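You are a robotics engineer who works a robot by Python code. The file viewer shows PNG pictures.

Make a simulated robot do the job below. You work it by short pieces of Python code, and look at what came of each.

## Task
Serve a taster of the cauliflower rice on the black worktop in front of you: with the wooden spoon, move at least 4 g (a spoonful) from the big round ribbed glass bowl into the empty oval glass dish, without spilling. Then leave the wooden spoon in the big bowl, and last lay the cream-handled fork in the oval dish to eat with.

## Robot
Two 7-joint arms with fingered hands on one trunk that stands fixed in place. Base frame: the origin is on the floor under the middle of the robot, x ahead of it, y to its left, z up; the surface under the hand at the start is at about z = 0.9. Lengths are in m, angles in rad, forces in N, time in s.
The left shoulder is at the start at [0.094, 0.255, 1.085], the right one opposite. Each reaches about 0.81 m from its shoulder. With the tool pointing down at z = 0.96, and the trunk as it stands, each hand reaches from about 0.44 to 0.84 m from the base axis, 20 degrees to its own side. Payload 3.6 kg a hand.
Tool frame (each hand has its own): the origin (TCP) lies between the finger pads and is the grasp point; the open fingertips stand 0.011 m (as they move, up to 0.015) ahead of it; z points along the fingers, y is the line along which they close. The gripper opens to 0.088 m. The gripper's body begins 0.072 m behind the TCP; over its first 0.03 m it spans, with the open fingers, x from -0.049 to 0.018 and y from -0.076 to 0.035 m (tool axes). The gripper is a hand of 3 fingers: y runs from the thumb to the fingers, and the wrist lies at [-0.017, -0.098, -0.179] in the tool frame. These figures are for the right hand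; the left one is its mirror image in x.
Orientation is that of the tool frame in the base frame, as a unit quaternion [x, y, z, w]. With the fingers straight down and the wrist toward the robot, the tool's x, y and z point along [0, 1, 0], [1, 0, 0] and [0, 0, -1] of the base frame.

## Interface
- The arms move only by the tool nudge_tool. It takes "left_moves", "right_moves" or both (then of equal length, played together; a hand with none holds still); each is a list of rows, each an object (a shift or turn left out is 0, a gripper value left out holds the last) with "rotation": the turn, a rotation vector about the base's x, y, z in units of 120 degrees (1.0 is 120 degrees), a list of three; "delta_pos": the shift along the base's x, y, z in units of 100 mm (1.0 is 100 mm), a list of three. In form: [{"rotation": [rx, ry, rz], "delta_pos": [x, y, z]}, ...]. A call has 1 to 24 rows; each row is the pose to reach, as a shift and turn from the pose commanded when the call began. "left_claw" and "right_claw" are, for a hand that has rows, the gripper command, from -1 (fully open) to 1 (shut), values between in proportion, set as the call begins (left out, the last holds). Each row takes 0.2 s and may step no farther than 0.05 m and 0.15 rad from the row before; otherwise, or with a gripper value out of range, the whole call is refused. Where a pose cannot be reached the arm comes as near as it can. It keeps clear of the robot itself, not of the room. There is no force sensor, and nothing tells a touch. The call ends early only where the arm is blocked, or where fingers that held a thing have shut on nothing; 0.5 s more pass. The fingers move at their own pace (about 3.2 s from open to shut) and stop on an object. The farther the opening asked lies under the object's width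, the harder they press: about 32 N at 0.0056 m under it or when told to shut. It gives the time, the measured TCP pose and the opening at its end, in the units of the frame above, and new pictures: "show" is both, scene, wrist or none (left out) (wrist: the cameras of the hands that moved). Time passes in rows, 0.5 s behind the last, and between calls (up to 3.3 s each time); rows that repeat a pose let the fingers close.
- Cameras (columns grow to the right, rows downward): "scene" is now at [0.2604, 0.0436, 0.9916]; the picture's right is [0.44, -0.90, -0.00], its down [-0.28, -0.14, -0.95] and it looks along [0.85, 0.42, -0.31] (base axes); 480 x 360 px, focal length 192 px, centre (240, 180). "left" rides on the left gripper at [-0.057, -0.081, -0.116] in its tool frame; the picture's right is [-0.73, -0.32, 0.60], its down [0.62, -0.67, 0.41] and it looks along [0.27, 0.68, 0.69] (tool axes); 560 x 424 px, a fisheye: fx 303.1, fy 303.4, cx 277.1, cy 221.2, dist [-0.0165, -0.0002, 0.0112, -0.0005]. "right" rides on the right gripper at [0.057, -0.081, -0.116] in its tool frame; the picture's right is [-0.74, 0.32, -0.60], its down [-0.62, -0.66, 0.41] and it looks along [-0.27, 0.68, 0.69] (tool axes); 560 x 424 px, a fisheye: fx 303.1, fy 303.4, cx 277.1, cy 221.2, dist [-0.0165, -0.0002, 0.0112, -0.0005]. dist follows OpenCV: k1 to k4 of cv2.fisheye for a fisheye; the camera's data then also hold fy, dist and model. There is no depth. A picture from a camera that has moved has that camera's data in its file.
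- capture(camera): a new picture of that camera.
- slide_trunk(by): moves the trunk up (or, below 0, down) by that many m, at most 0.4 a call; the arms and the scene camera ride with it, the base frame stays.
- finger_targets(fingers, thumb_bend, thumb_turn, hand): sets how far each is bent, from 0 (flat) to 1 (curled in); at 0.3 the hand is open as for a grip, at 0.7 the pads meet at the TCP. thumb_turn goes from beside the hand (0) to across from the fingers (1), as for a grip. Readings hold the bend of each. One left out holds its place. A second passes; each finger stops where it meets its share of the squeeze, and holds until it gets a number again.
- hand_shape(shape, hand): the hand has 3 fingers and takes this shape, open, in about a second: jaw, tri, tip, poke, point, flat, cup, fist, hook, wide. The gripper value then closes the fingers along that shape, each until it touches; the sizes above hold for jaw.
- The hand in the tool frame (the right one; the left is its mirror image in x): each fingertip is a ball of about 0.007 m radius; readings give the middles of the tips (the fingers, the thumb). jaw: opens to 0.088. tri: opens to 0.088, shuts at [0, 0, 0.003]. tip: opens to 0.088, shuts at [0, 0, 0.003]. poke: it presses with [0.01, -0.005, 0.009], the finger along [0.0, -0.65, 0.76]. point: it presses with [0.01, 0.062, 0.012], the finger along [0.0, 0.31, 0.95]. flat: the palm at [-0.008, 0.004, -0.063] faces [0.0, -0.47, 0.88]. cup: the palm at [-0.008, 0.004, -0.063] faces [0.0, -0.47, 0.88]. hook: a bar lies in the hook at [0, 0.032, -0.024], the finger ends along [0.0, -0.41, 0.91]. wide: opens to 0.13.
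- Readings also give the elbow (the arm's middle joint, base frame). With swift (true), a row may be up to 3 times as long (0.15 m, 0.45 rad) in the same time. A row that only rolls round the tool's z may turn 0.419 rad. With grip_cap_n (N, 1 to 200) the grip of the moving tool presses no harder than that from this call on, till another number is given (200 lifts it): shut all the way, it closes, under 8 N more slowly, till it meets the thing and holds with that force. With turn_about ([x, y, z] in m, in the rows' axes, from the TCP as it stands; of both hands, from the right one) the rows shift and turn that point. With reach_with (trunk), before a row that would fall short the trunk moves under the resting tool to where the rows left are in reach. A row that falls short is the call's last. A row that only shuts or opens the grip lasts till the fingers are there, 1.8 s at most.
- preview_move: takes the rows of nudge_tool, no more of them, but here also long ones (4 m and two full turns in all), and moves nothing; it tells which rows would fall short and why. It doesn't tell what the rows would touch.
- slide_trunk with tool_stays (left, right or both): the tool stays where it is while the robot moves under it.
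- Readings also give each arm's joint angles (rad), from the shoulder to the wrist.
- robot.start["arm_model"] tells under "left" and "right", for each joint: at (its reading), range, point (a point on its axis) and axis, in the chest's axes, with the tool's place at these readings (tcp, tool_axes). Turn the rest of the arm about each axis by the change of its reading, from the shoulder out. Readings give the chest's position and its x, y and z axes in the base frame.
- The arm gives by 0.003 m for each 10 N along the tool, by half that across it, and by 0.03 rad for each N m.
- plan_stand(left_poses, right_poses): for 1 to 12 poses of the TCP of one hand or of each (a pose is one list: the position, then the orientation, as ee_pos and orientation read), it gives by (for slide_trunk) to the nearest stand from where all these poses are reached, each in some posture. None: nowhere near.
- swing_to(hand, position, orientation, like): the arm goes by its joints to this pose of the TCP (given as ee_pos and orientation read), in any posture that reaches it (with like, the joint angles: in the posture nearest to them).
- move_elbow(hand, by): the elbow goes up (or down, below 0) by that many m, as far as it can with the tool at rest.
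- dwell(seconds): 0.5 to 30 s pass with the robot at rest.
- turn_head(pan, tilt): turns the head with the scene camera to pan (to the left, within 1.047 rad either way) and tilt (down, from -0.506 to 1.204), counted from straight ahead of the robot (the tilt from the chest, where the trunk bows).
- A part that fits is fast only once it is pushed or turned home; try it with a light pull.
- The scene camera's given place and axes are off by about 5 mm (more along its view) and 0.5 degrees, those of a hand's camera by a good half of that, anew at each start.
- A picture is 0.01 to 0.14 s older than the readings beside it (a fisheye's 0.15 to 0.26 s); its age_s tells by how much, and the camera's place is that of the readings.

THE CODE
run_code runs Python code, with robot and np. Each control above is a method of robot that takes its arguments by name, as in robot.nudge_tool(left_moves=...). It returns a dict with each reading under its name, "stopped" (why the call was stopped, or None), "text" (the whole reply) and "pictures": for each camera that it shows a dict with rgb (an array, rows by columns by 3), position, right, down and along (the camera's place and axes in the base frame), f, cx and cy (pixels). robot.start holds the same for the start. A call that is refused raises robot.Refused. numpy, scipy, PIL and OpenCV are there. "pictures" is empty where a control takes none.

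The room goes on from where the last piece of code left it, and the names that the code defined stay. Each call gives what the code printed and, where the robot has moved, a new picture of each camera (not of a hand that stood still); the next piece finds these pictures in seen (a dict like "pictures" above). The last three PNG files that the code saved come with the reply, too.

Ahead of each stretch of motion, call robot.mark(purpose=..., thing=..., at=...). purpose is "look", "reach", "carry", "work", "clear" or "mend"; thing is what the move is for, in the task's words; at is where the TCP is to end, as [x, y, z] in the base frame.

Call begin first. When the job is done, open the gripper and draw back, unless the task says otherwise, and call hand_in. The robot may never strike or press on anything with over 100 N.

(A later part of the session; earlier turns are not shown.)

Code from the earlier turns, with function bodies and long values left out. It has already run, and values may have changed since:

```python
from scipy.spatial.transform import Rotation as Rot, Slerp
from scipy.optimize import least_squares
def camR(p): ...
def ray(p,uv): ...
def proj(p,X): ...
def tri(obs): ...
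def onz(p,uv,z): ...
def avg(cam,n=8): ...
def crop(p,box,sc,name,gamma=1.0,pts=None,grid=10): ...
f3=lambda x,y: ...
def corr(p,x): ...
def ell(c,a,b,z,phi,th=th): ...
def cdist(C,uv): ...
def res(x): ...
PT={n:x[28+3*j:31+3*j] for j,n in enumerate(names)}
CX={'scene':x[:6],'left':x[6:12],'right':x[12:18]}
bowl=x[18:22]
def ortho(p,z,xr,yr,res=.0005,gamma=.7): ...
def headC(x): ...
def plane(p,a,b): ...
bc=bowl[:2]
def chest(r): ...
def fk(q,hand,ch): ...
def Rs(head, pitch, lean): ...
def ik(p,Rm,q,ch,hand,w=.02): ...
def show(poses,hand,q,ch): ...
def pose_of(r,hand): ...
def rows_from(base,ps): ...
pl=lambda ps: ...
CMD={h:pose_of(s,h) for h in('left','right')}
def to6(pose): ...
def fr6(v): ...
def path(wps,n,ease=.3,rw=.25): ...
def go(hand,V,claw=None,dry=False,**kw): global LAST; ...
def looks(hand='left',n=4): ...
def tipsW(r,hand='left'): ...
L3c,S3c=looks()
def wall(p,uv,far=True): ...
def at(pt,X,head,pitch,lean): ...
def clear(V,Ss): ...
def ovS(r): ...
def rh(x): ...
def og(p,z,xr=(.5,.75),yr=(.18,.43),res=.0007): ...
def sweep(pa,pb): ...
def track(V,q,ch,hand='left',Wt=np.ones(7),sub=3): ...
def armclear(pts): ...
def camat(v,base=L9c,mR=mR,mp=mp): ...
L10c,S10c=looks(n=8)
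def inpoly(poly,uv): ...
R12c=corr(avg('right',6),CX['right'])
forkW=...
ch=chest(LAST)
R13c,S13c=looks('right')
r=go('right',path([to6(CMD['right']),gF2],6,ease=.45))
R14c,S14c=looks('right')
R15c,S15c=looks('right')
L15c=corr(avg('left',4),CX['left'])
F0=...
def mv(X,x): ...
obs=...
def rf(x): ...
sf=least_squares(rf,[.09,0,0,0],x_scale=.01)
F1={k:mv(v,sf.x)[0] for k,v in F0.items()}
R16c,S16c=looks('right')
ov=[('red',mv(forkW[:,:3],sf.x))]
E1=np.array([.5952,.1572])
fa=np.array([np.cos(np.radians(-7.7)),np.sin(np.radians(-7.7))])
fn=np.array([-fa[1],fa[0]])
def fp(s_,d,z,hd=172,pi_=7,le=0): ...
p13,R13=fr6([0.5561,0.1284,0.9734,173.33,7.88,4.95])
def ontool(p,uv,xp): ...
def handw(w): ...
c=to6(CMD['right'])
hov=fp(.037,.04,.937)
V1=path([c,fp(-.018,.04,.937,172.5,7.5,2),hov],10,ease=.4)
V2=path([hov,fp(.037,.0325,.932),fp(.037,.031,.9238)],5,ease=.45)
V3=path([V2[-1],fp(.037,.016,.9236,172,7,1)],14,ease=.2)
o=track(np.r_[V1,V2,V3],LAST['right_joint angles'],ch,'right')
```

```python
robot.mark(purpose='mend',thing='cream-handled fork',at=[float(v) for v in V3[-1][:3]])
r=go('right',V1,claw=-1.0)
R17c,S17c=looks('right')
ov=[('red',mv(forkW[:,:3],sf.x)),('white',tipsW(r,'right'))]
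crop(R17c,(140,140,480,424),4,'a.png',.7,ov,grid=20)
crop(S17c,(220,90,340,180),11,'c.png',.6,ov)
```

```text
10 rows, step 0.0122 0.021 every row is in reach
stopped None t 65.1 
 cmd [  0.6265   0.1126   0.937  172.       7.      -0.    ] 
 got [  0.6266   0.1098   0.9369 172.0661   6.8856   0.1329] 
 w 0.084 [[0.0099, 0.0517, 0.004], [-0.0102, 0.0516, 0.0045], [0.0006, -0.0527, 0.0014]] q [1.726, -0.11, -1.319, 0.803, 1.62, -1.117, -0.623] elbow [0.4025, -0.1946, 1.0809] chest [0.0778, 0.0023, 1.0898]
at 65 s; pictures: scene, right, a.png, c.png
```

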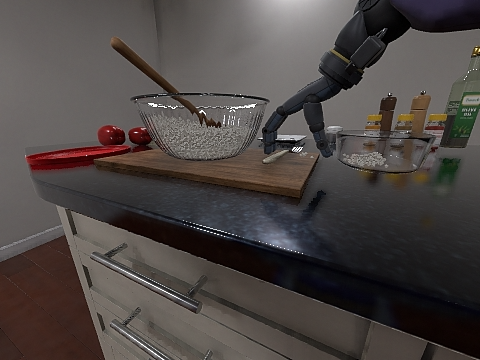

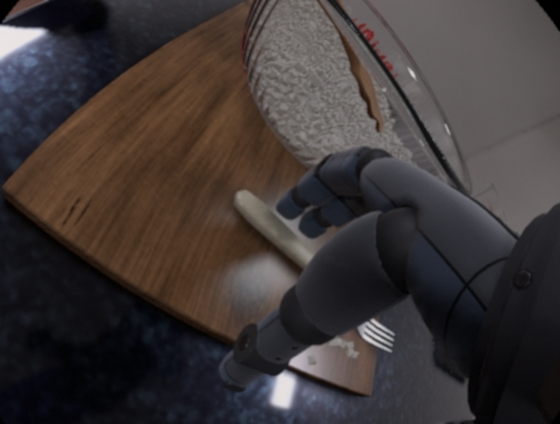

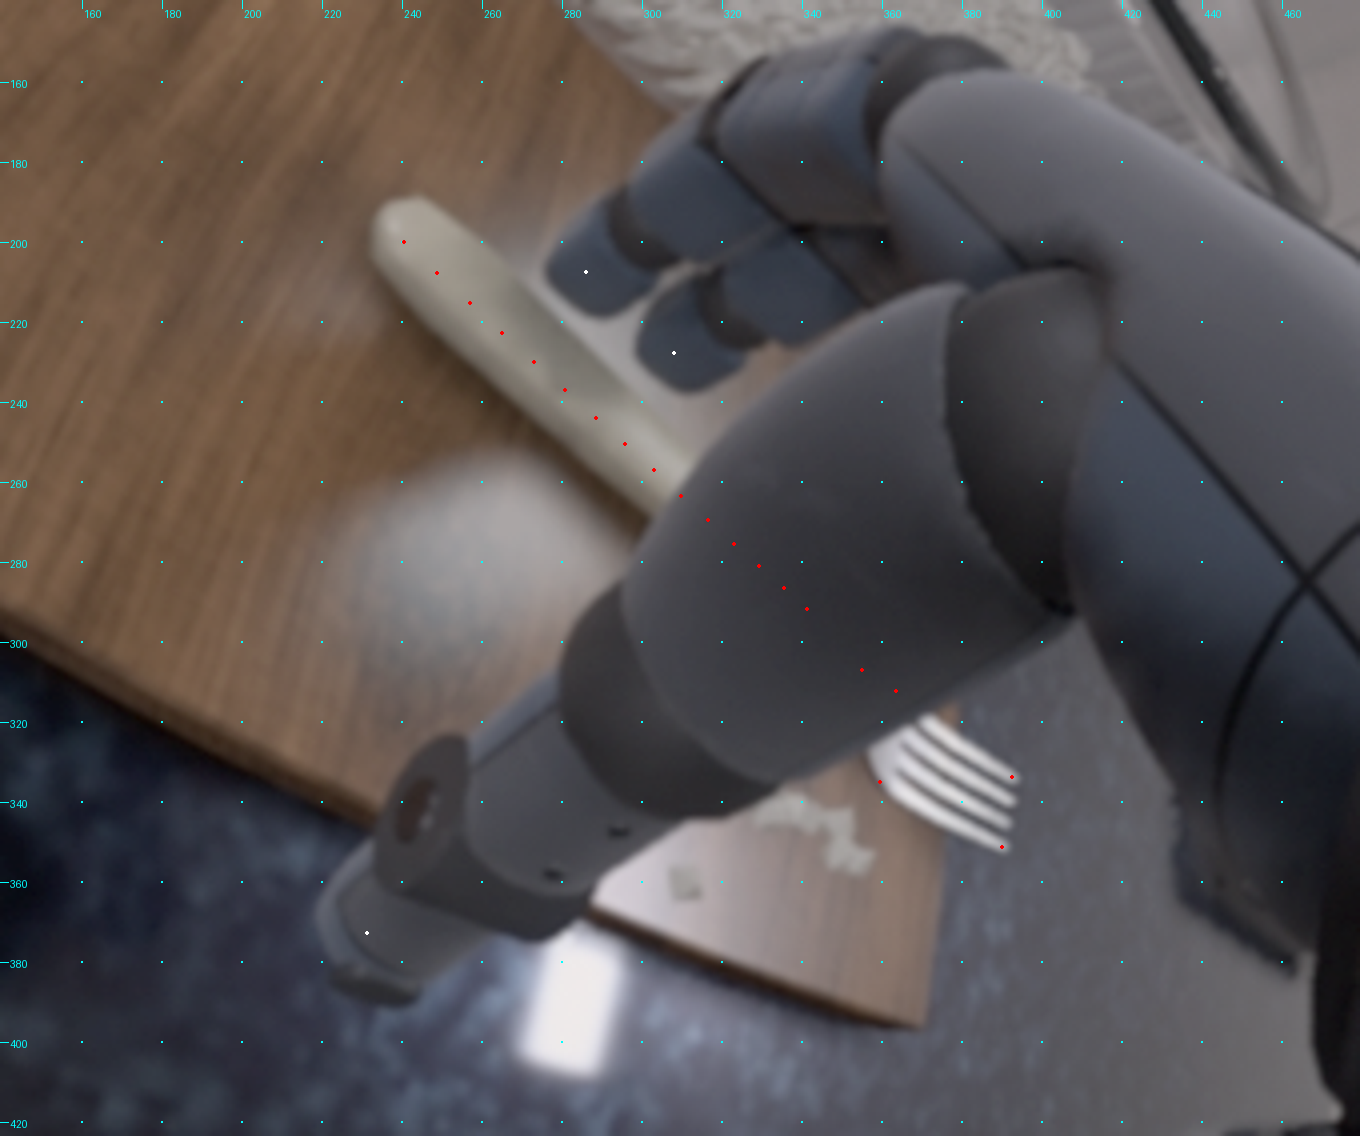

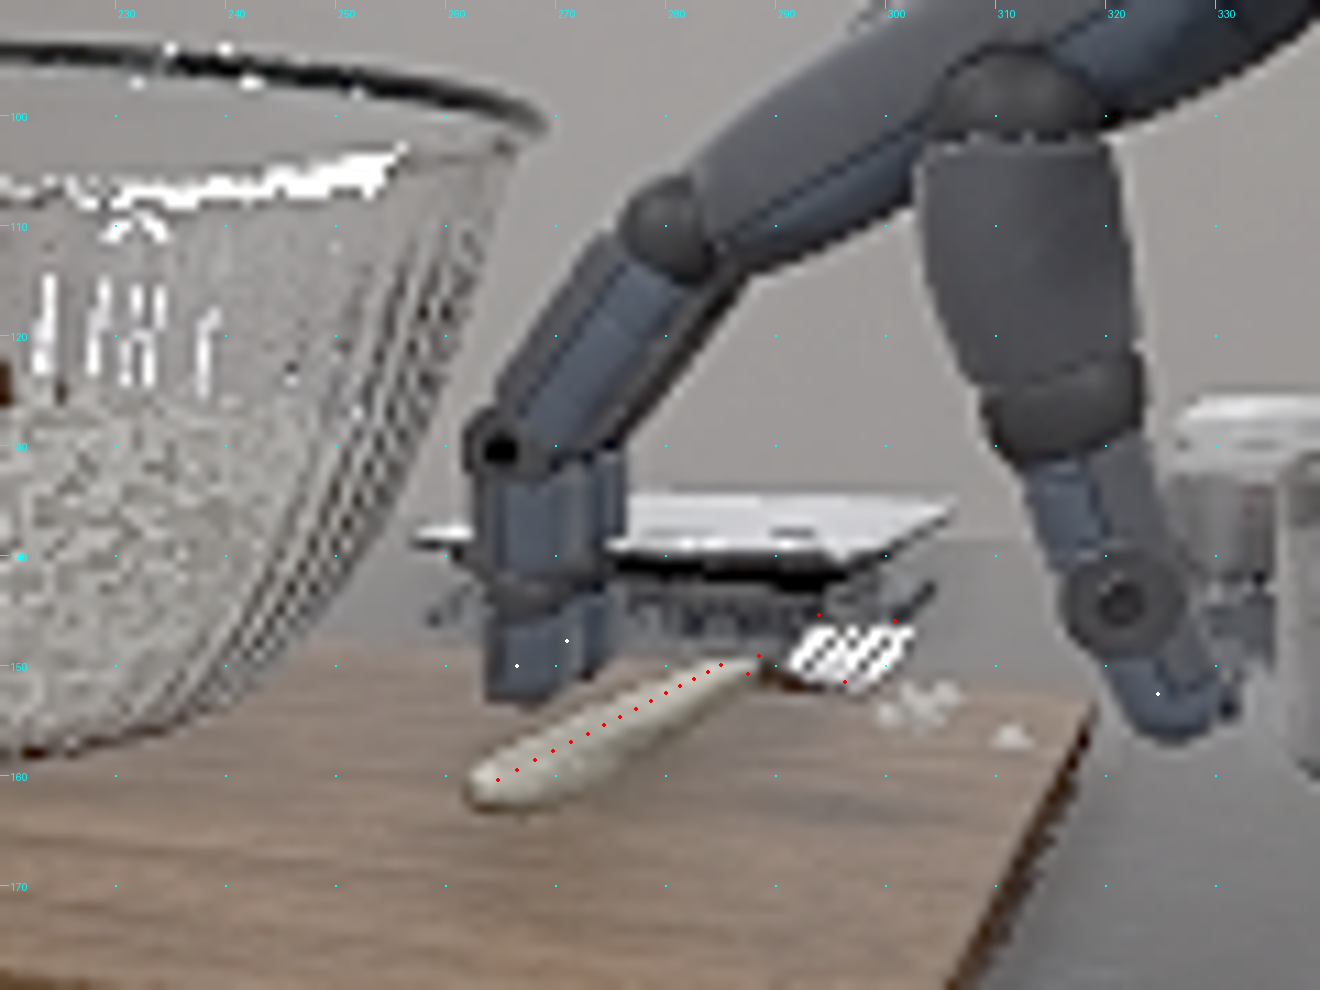

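```python
V2=path([to6(CMD['right']),fp(.038,.029,.932),fp(.038,.027,.9242)],5,ease=.45)
robot.mark(purpose='reach',thing='cream-handled fork',at=[float(v) for v in fp(.038,.013,.9238)[:3]])
r=go('right',V2)
R18c,S18c=looks('right')
ov=[('red',mv(forkW[:,:3],sf.x)),('white',tipsW(r,'right'))]
crop(R18c,(140,140,480,424),4,'a.png',.7,ov,grid=20)
crop(S18c,(220,90,340,180),11,'c.png',.6,ov)
```

```text
5 rows, step 0.0057 0.0 every row is in reach
stopped None t 66.5 
 cmd [  0.6292   0.1254   0.9242 172.       7.      -0.    ] 
 got [  0.6278   0.1237   0.924  172.3029   6.8945   0.0042] 
 w 0.084 [[0.0099, 0.0517, 0.004], [-0.0102, 0.0516, 0.0045], [0.0006, -0.0527, 0.0014]] q [1.761, -0.168, -1.447, 0.702, 1.756, -1.049, -0.675] elbow [0.3972, -0.1776, 1.0855] chest [0.0795, 0.0026, 1.0882]
at 67 s; pictures: scene, right, a.png, c.png
```

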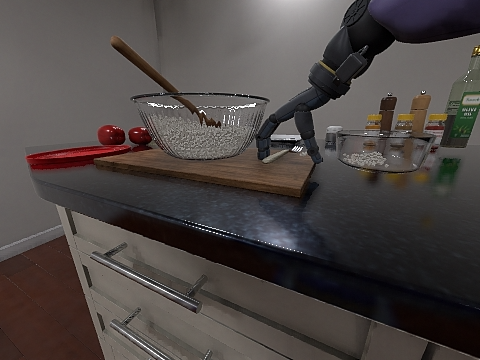

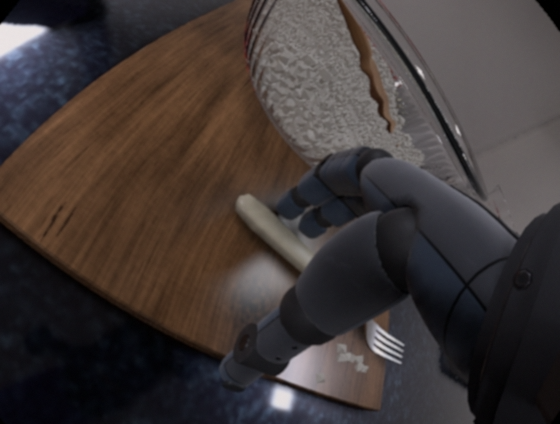

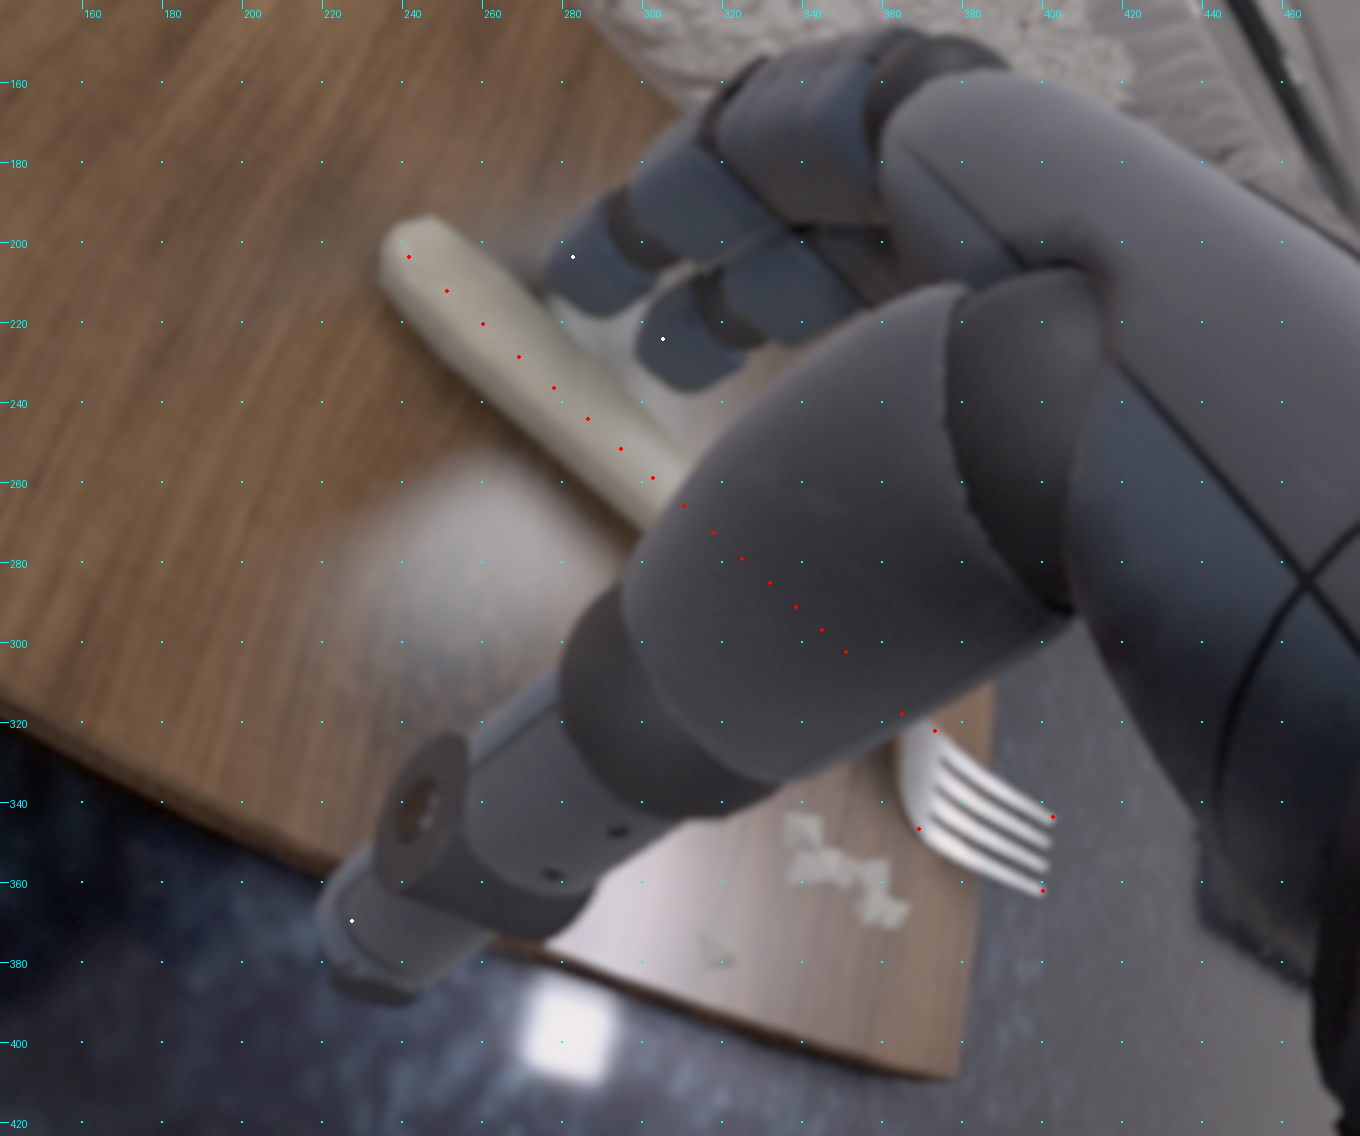

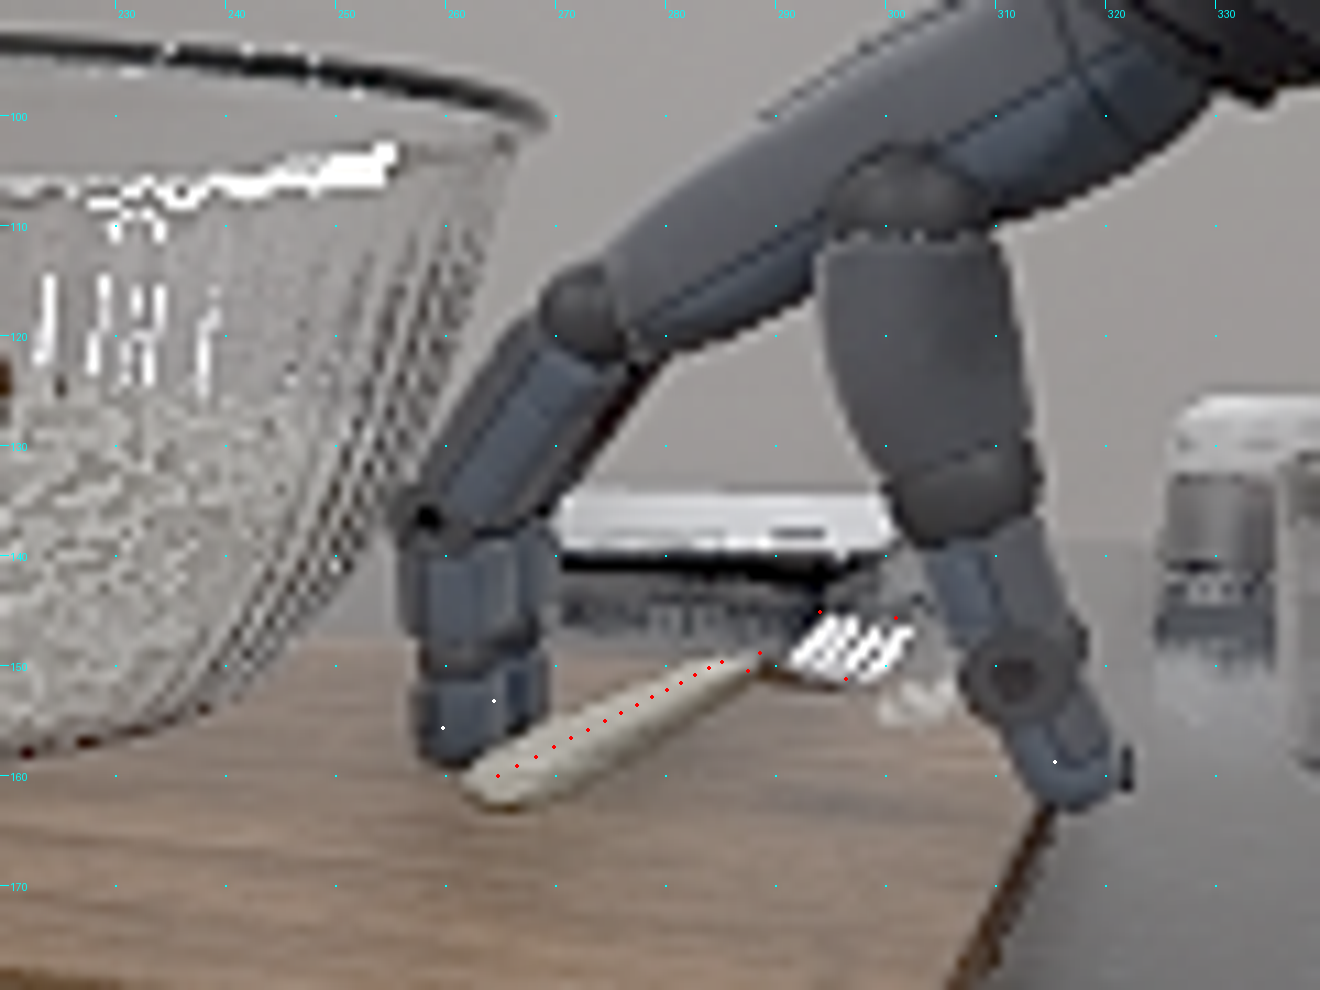

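```python
V3=path([to6(CMD['right']),fp(.039,.013,.9238,172.5,7,1)],14,ease=.2); V3=np.r_[V3,V3[-1:]]
r=go('right',V3,claw=1.0,grip_cap_n=20)
R19c,S19c=looks('right'); r19=r
ov=[('red',mv(forkW[:,:3],sf.x)),('white',tipsW(r,'right'))]
crop(R19c,(140,140,480,424),4,'a.png',.7,ov,grid=20)
crop(S19c,(220,90,340,180),11,'c.png',.6,ov)
```

```text
15 rows, step 0.0012 0.002 every row is in reach
stopped None t 73.7 
 cmd [  0.6321   0.1391   0.9238 172.5      7.       1.    ] 
 got [  0.6309   0.1359   0.9272 172.3766   6.8493   0.687 ] 
 w 0.0021 [[0.0102, -0.0046, 0.0024], [-0.01, -0.004, 0.0016], [0.0, -0.0247, 0.0019]] q [1.761, -0.244, -1.417, 0.569, 1.772, -1.063, -0.749] elbow [0.3905, -0.1515, 1.0915] chest [0.079, 0.0023, 1.0882]
at 74 s; pictures: scene, right, a.png, c.png
```

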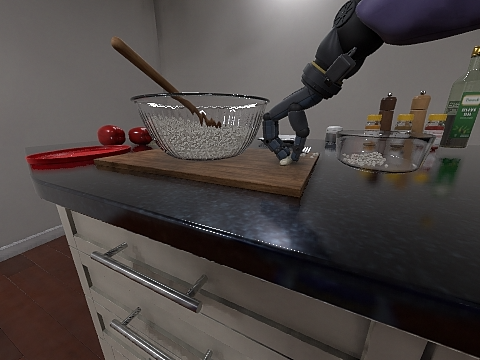

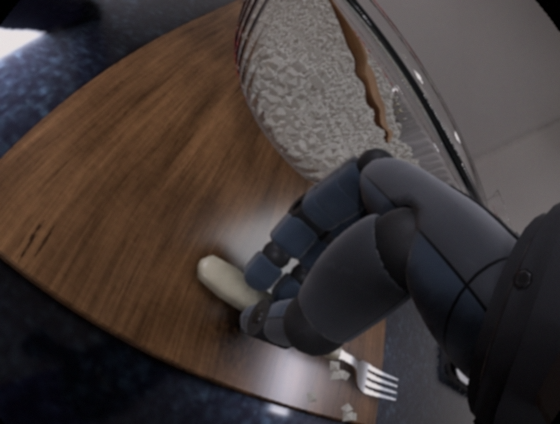

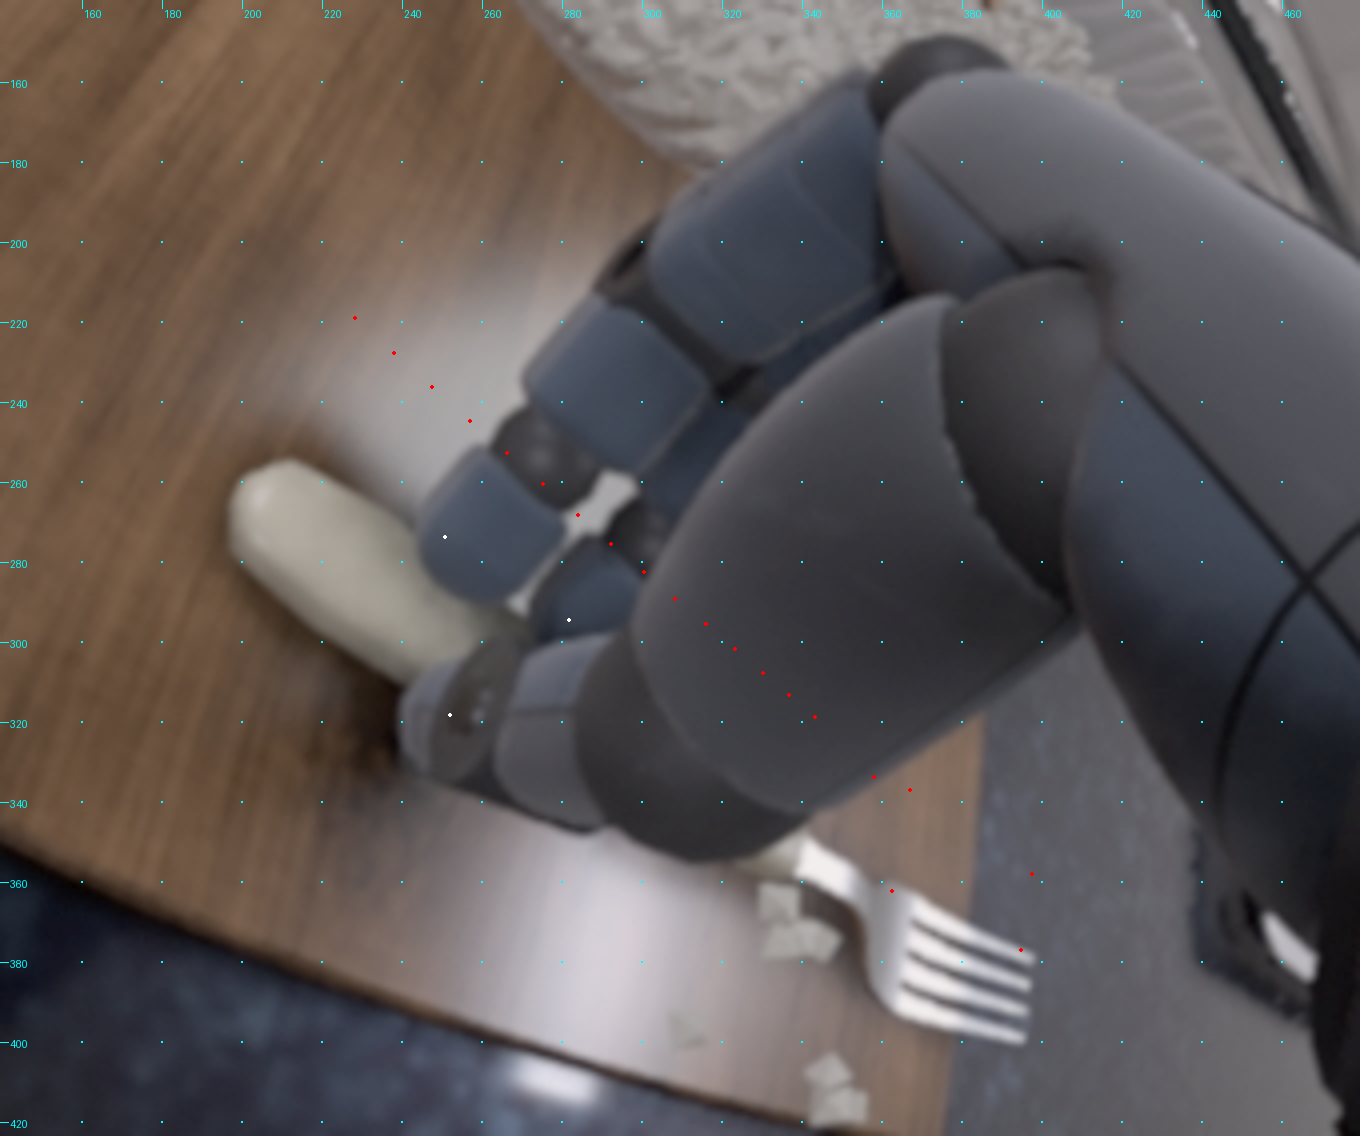

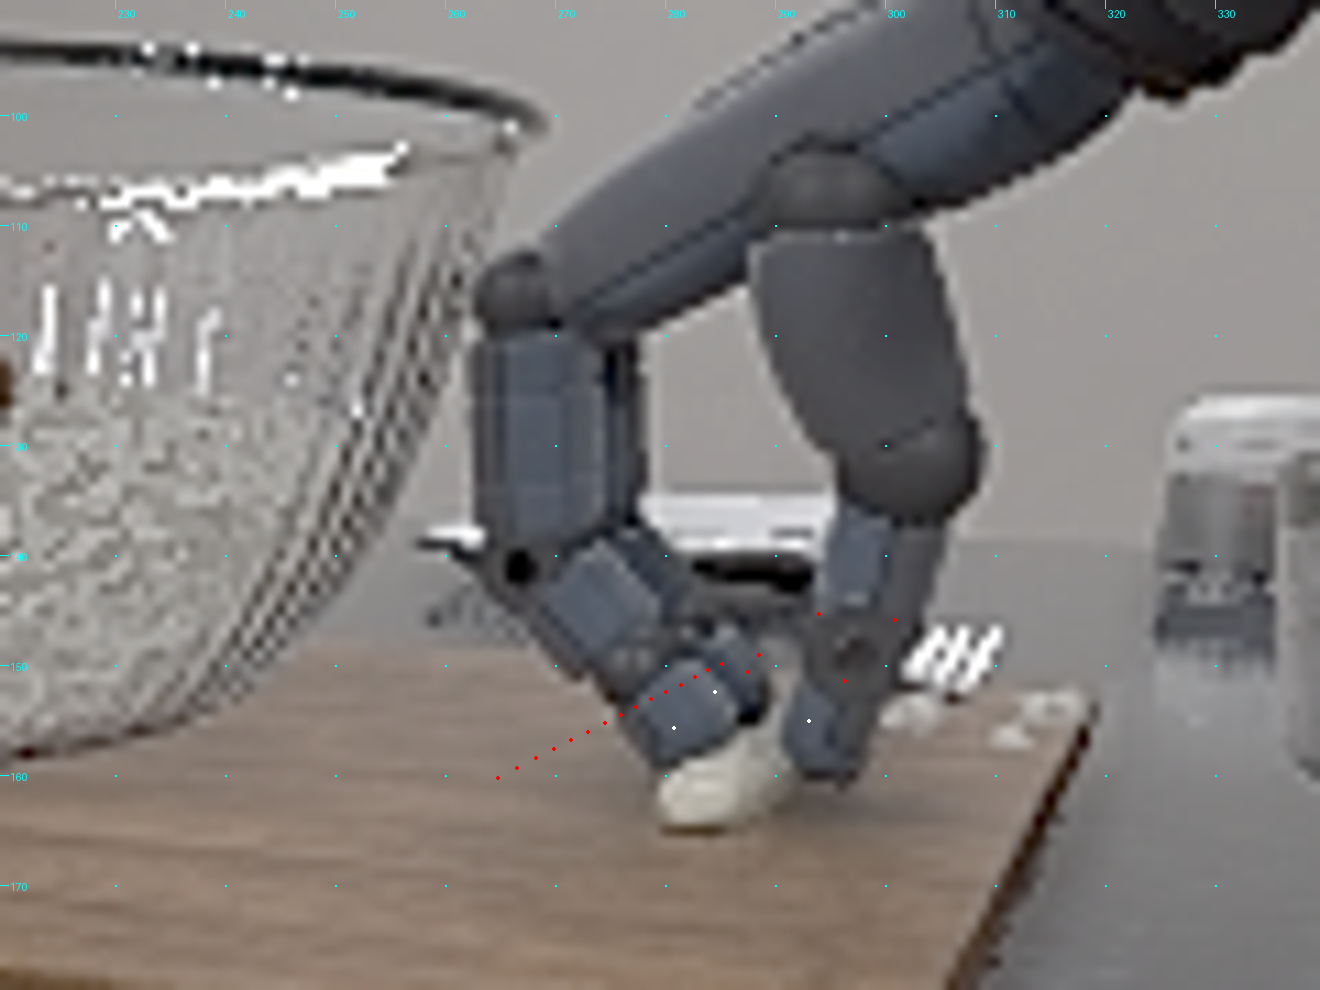

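```python
print(r19['text'])
def onx(p,uv,x_):
    o,d=ray(p,uv); return o+d*(x_-o[0])/d[0]
print('first touch thumb low',onx(S14c,(286,171.5),.556),'finger low',onx(S14c,(253,167),.553))
print('now thumb low',onx(S19c,(296,161),.626),'finger low',onx(S19c,(279.5,159.5),.619),'fork end low/top',onx(S19c,(283,165),.60),onx(S19c,(283,159.3),.608))
for n,uv,z in[('hs',(338,354),.9235),('tl',(398,379),.923),('tr',(396,399.5),.923),('end',(201,262),.917)]: print(n,onz(R19c,uv,z))
S20c=corr(avg('scene',16),CX['scene']); R20c=corr(avg('right',10),CX['right']); L20c=corr(avg('left',8),CX['left'])
crop(S20c,(265,135,315,172),26,'c.png',.6,None,grid=5)
crop(R20c,(180,225,310,355),9,'a.png',.6,None,grid=10)
crop(L3c,(425,200,520,300),10,'b.png',1.3,None,grid=10)
```

```text
time: 73.7
left_ee_pos: [0.5, 0.3669, 1.1911]
left_orientation: [0.904, 0.421, 0.03, 0.064]
left_width: 0.0443
left_shape: jaw
left_bend: [0.5, 0.5, 1.0]
left_fingertips: [[-0.0101, 0.0289, 0.0035], [0.0102, 0.0292, 0.0032], [-0.0003, -0.0301, 0.0031]]
left_joint angles: [2.262, 1.194, -1.295, 1.58, 1.951, -1.517, -0.147]
left_elbow: [0.2173, 0.5342, 1.1588]
right_ee_pos: [0.6309, 0.1359, 0.9272]
right_orientation: [0.066, 0.996, 0.002, 0.06]
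right_width: 0.0021
right_shape: jaw
right_bend: [0.75, 0.62, 1.0]
right_fingertips: [[0.0102, -0.0046, 0.0024], [-0.01, -0.004, 0.0016], [0.0, -0.0247, 0.0019]]
right_joint angles: [1.761, -0.244, -1.417, 0.569, 1.772, -1.063, -0.749]
right_elbow: [0.3905, -0.1515, 1.0915]
right joints allow a turn about the tool's z of: [1.745, 0.0]
trunk travel left (down, up): [-0.23, 0.527]
chest position: [0.079, 0.0023, 1.0882]
chest axes: [[0.9806, -0.0003, -0.1959], [0.0, 1.0, -0.0013], [0.1959, 0.0013, 0.9806]]
head pan, tilt: [0.459, 0.309]
first touch thumb low [0.556  0.1068 0.9123] finger low [0.553  0.161  0.9145]
now thumb low [0.626  0.1049 0.9148] finger low [0.619  0.1342 0.9163] fork end low/top [0.6    0.1225 0.911 ] [0.608  0.1251 0.9196]
hs [0.6987 0.1177 0.9235]
tl [0.7892 0.1216 0.923 ]
tr [0.7893 0.1034 0.923 ]
end [0.5966 0.1263 0.917 ]
at 77 s; pictures: c.png, a.png, b.png
```

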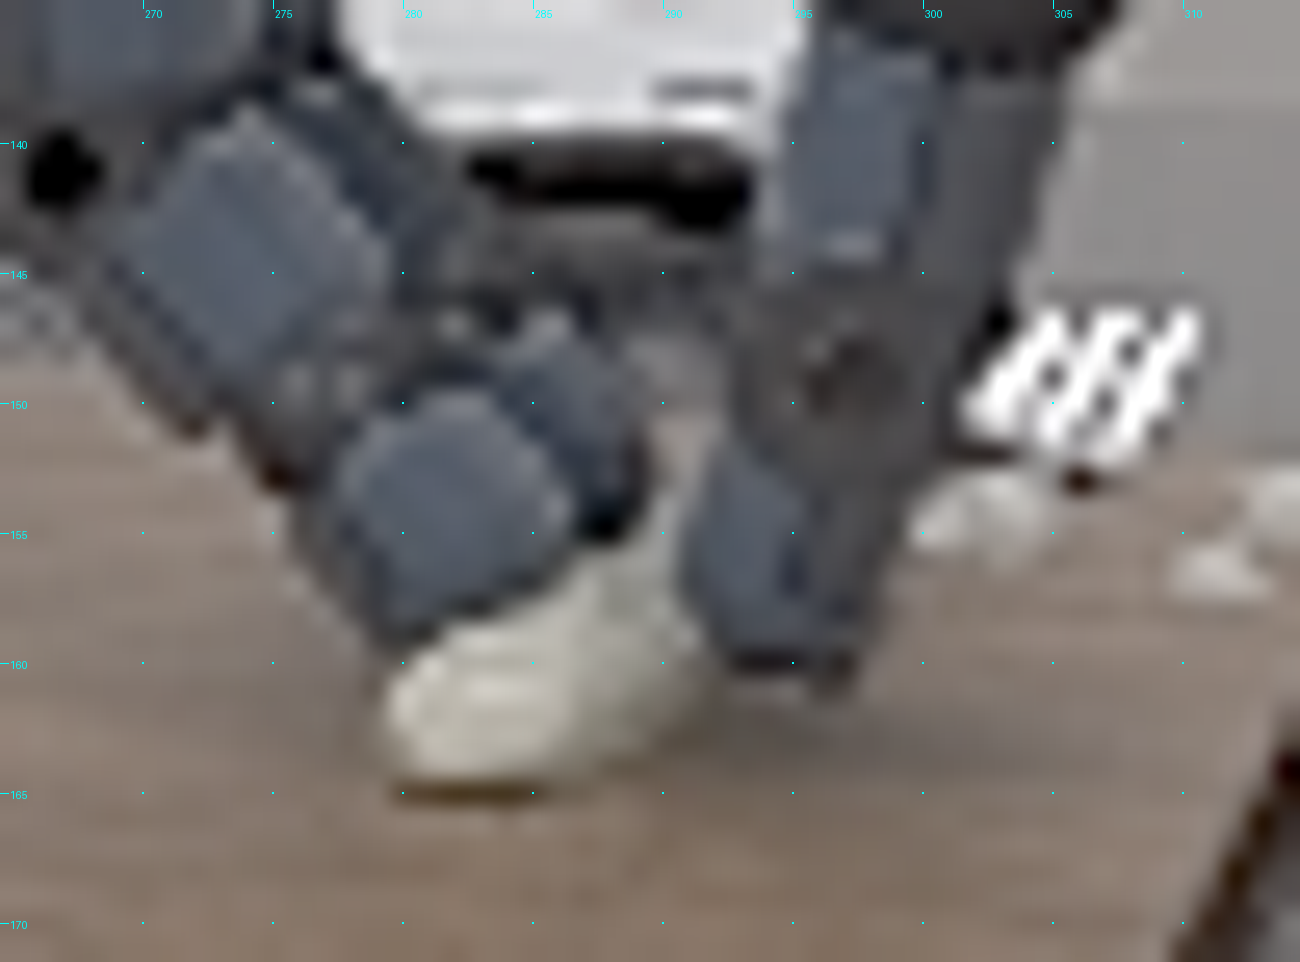

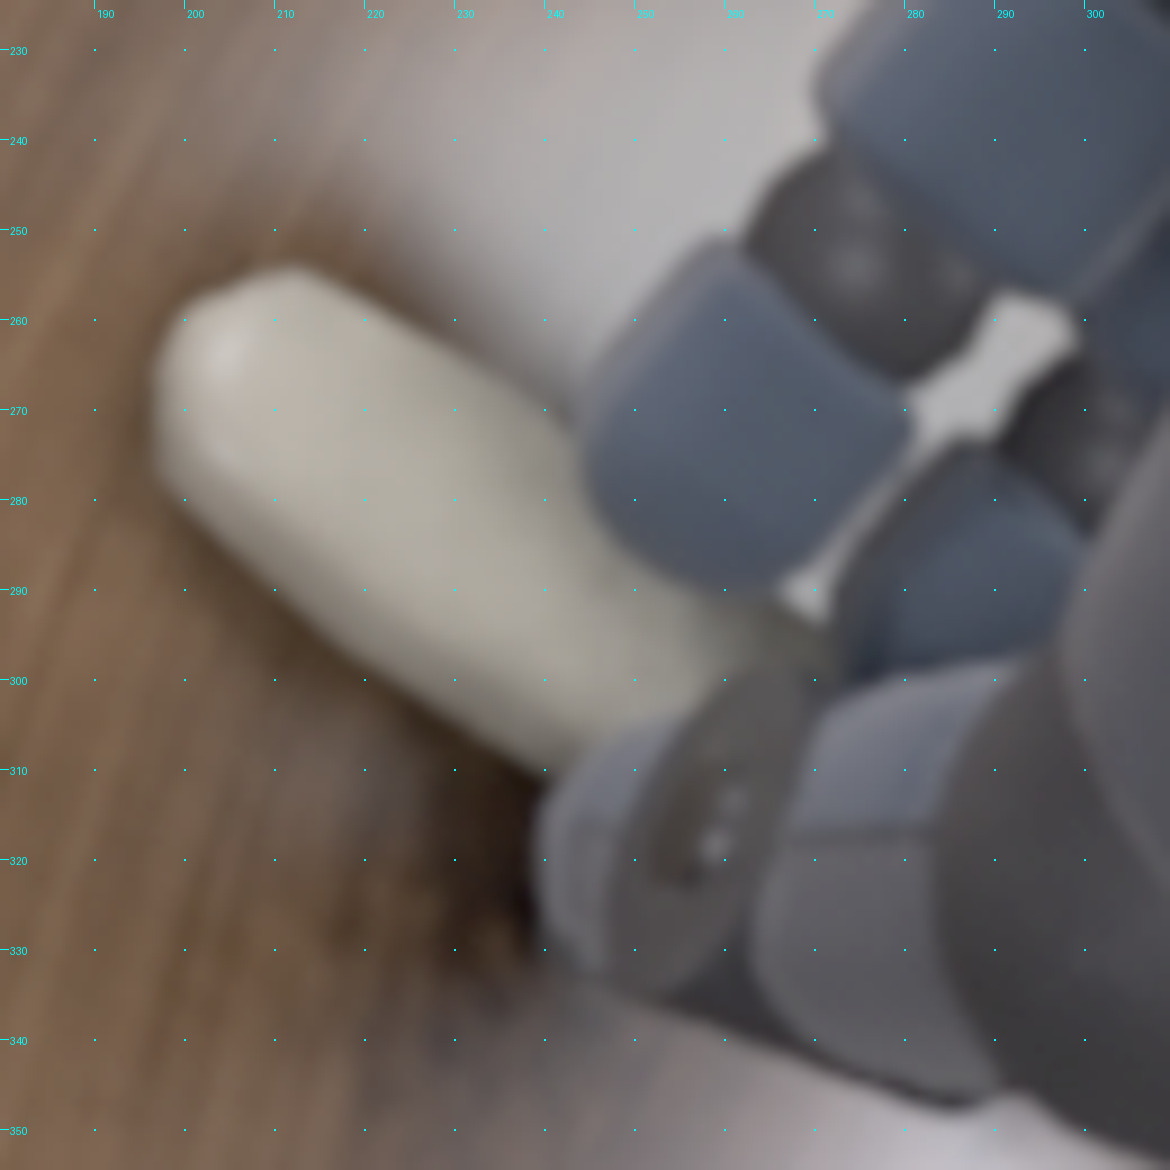

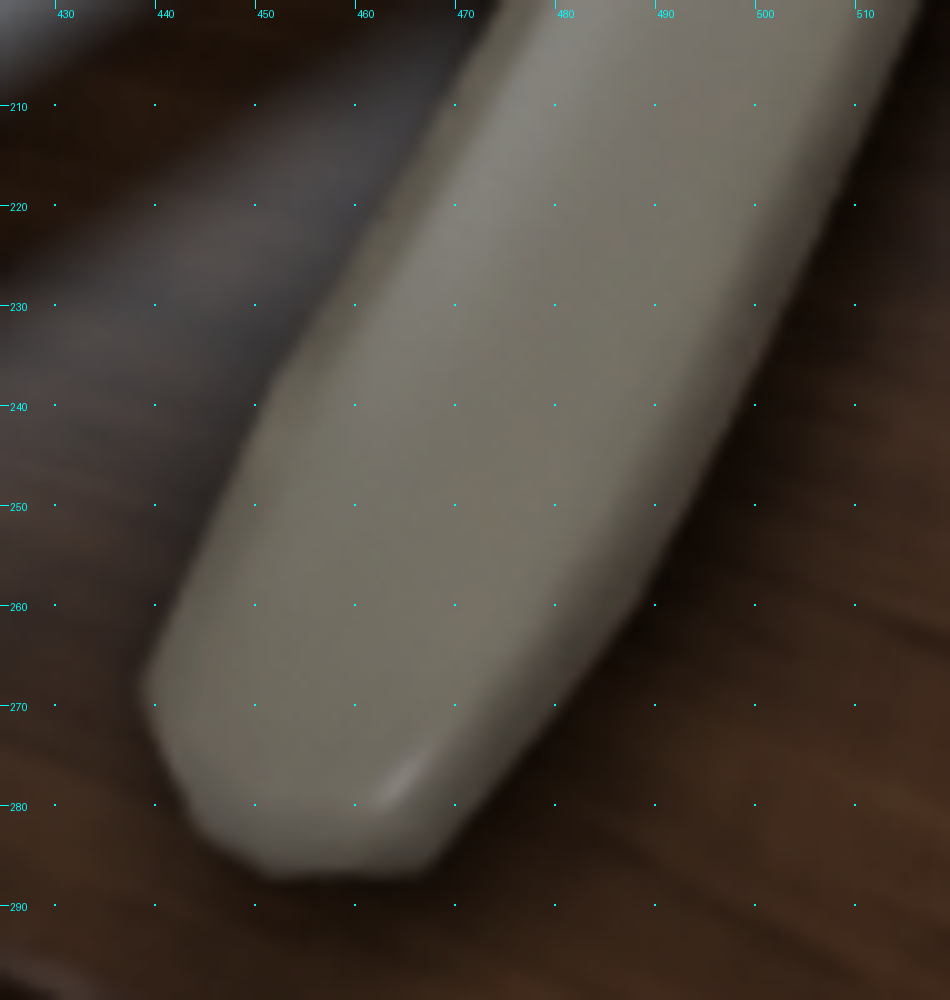

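```python
PN=np.array([0,-.0145,.008]); p,Rm=CMD['right']; pn=p+Rm@PN
W=[to6(CMD['right']),at(PN,pn+[-.018,.003,.001],178,7,1),at(PN,pn+[-.07,.005,.001],178,7,1)]
V=path(W,9,ease=.35)
robot.mark(purpose='mend',thing='cream-handled fork',at=[float(v) for v in V[-1][:3]])
r=go('right',V)
R21c,S21c=looks('right',6); L21c=corr(avg('left',4),CX['left'])
ov=[('white',tipsW(r,'right'))]
crop(R21c,(140,140,480,424),4,'a.png',.7,ov,grid=20)
crop(S21c,(220,90,340,180),11,'c.png',.6,ov)
```

```text
9 rows, step 0.0126 0.038 every row is in reach
stopped None t 79.5 
 cmd [  0.5607   0.1441   0.9248 178.       7.       1.    ] 
 got [  0.5594   0.1413   0.9269 177.9907   7.0936   0.9283] 
 w 0.0023 [[0.0098, -0.0038, 0.0012], [-0.0099, -0.0038, 0.0011], [0.0, -0.0247, 0.0019]] q [1.761, -0.045, -1.487, 1.115, 1.689, -0.99, -0.463] elbow [0.4024, -0.2149, 1.0882] chest [0.077, 0.0016, 1.09]
at 80 s; pictures: scene, right, a.png, c.png
```

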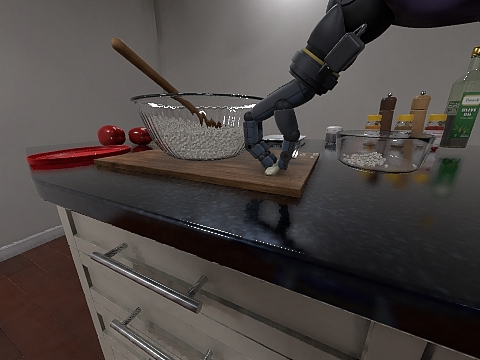

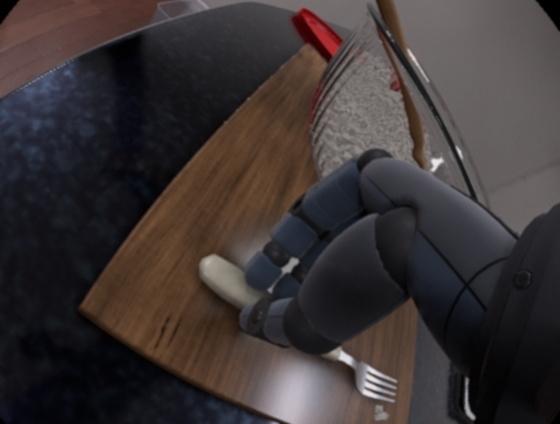

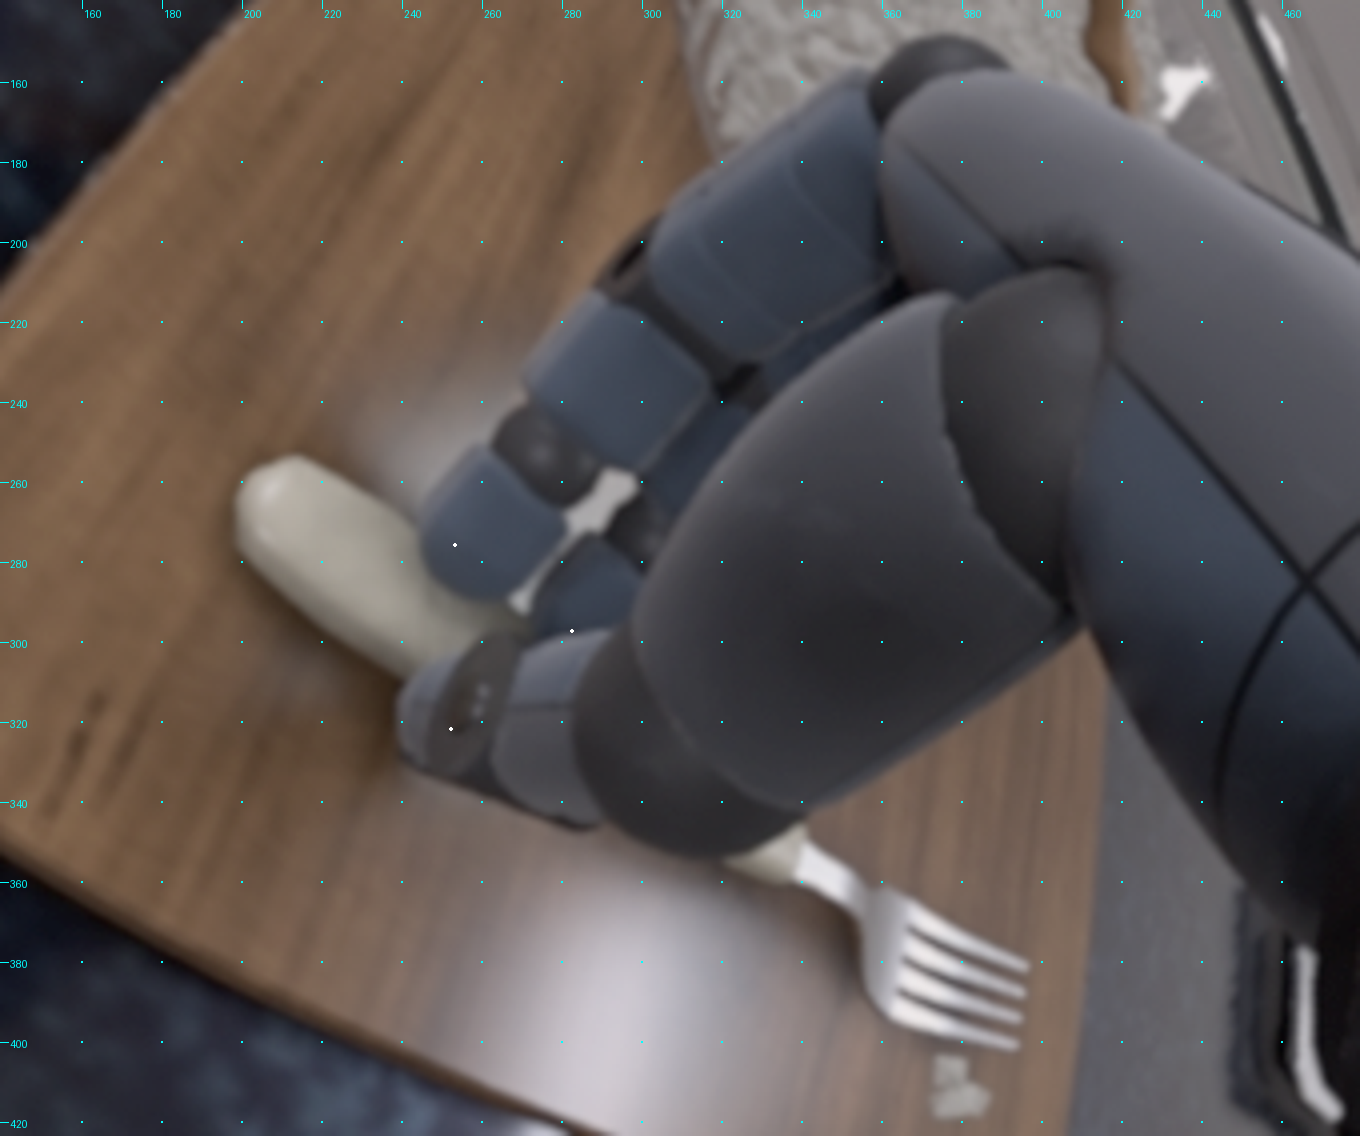

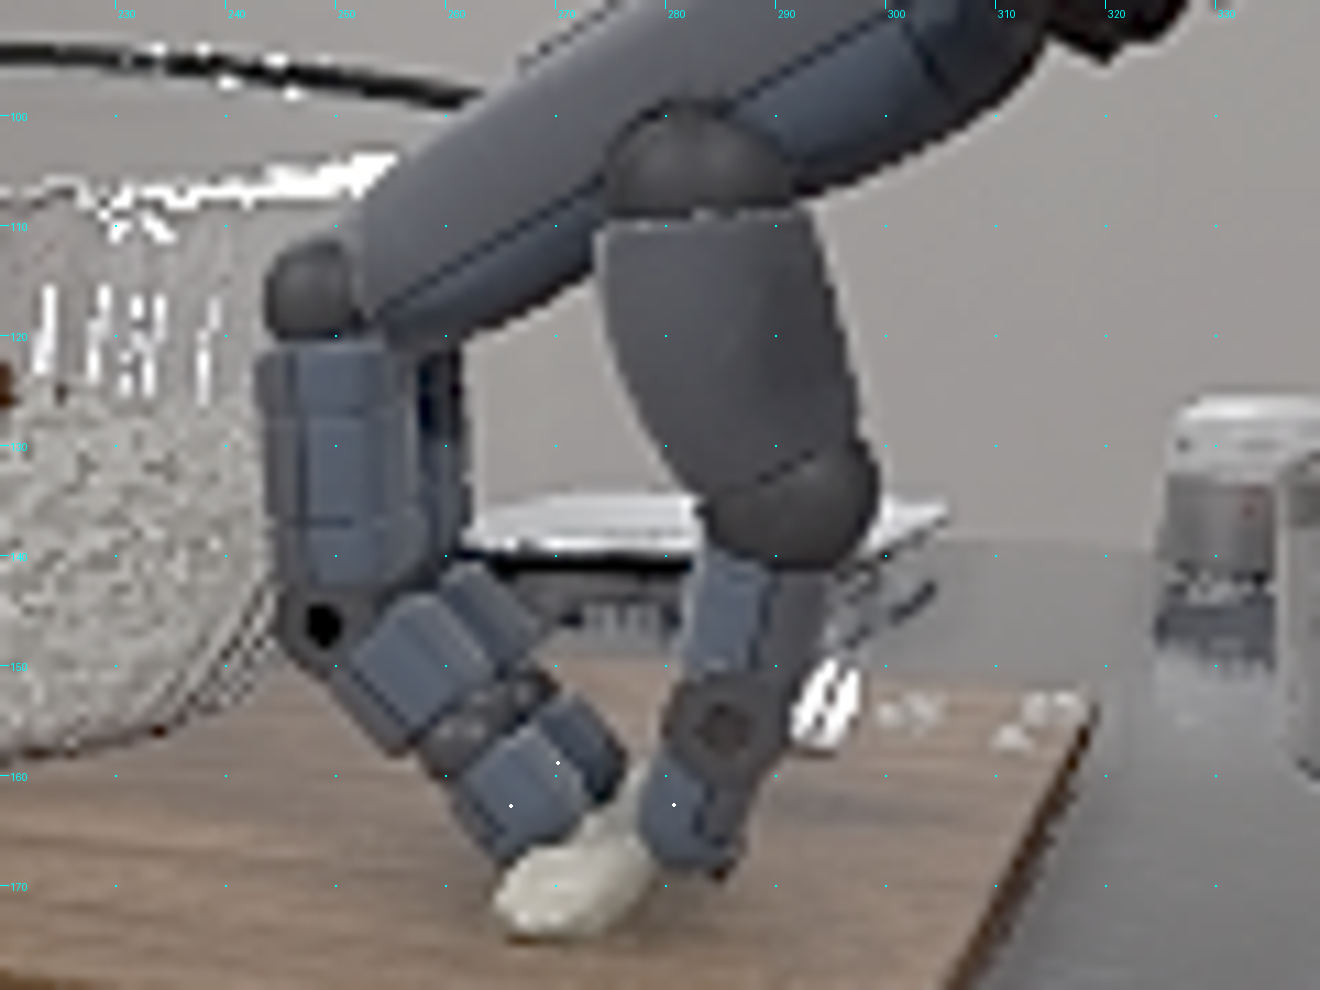

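```python
Q={n:onz(R21c,uv,z) for n,uv,z in[('hs',(338,354.5),.923),('tl',(396.5,381),.9225),('tr',(394,401),.9225),('end',(202.5,261.5),.9162)]}; print(Q)
E2=Q['end'][:2]; u=(Q['tl']+Q['tr'])[:2]/2-E2; print(np.degrees(np.arctan2(u[1],u[0])),np.linalg.norm(u)); u/=np.linalg.norm(u)
print('scene end',onx(S21c,(269.5,171.5),E2[0]+.005))
g2=np.r_[E2+.075*u+[.001,.002],.9243,179,6.5,-1]; print(g2)
c=to6(CMD['right'])
V=np.r_[[c],path([c,c+[.003,-.002,.012,0,0,0],g2+[-.004,0,.013,0,0,0],g2],10,ease=.3)]
print(clear(V,[handw(.028)])[:,0], clear(V[:4],[handw(.0)])[:,0])
robot.mark(purpose='mend',thing='cream-handled fork',at=[float(v) for v in g2[:3]])
if clear(V,[handw(.028)])[:,0].min()>.004:
    r=go('right',V,claw=0.36)
    R22c,S22c=looks('right',6)
    ov=[('white',tipsW(r,'right')),('red',np.linspace(Q['end'],Q['hs'],11))]
    crop(R22c,(140,140,480,424),4,'a.png',.7,ov,grid=20)
    crop(S22c,(220,90,340,180),11,'c.png',.6,ov)
```

```text
{'hs': array([0.6292, 0.1312, 0.923 ]), 'tl': array([0.7189, 0.1419, 0.9225]), 'tr': array([0.7197, 0.1239, 0.9225]), 'end': array([0.5258, 0.131 , 0.9162])}
0.5704003664991216 0.19345896324061626
scene end [0.5308 0.1257 0.9163]
[  0.6018   0.1337   0.9243 179.       6.5     -1.    ]
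[ 0.0054  0.0038 -0.0002 -0.001  -0.0009 -0.0008 -0.0004 -0.0001  0.0017  0.0058  0.0066] [ 0.0054  0.0038 -0.0002 -0.001 ]
at 80 s; pictures: none, as the robot has not moved
```

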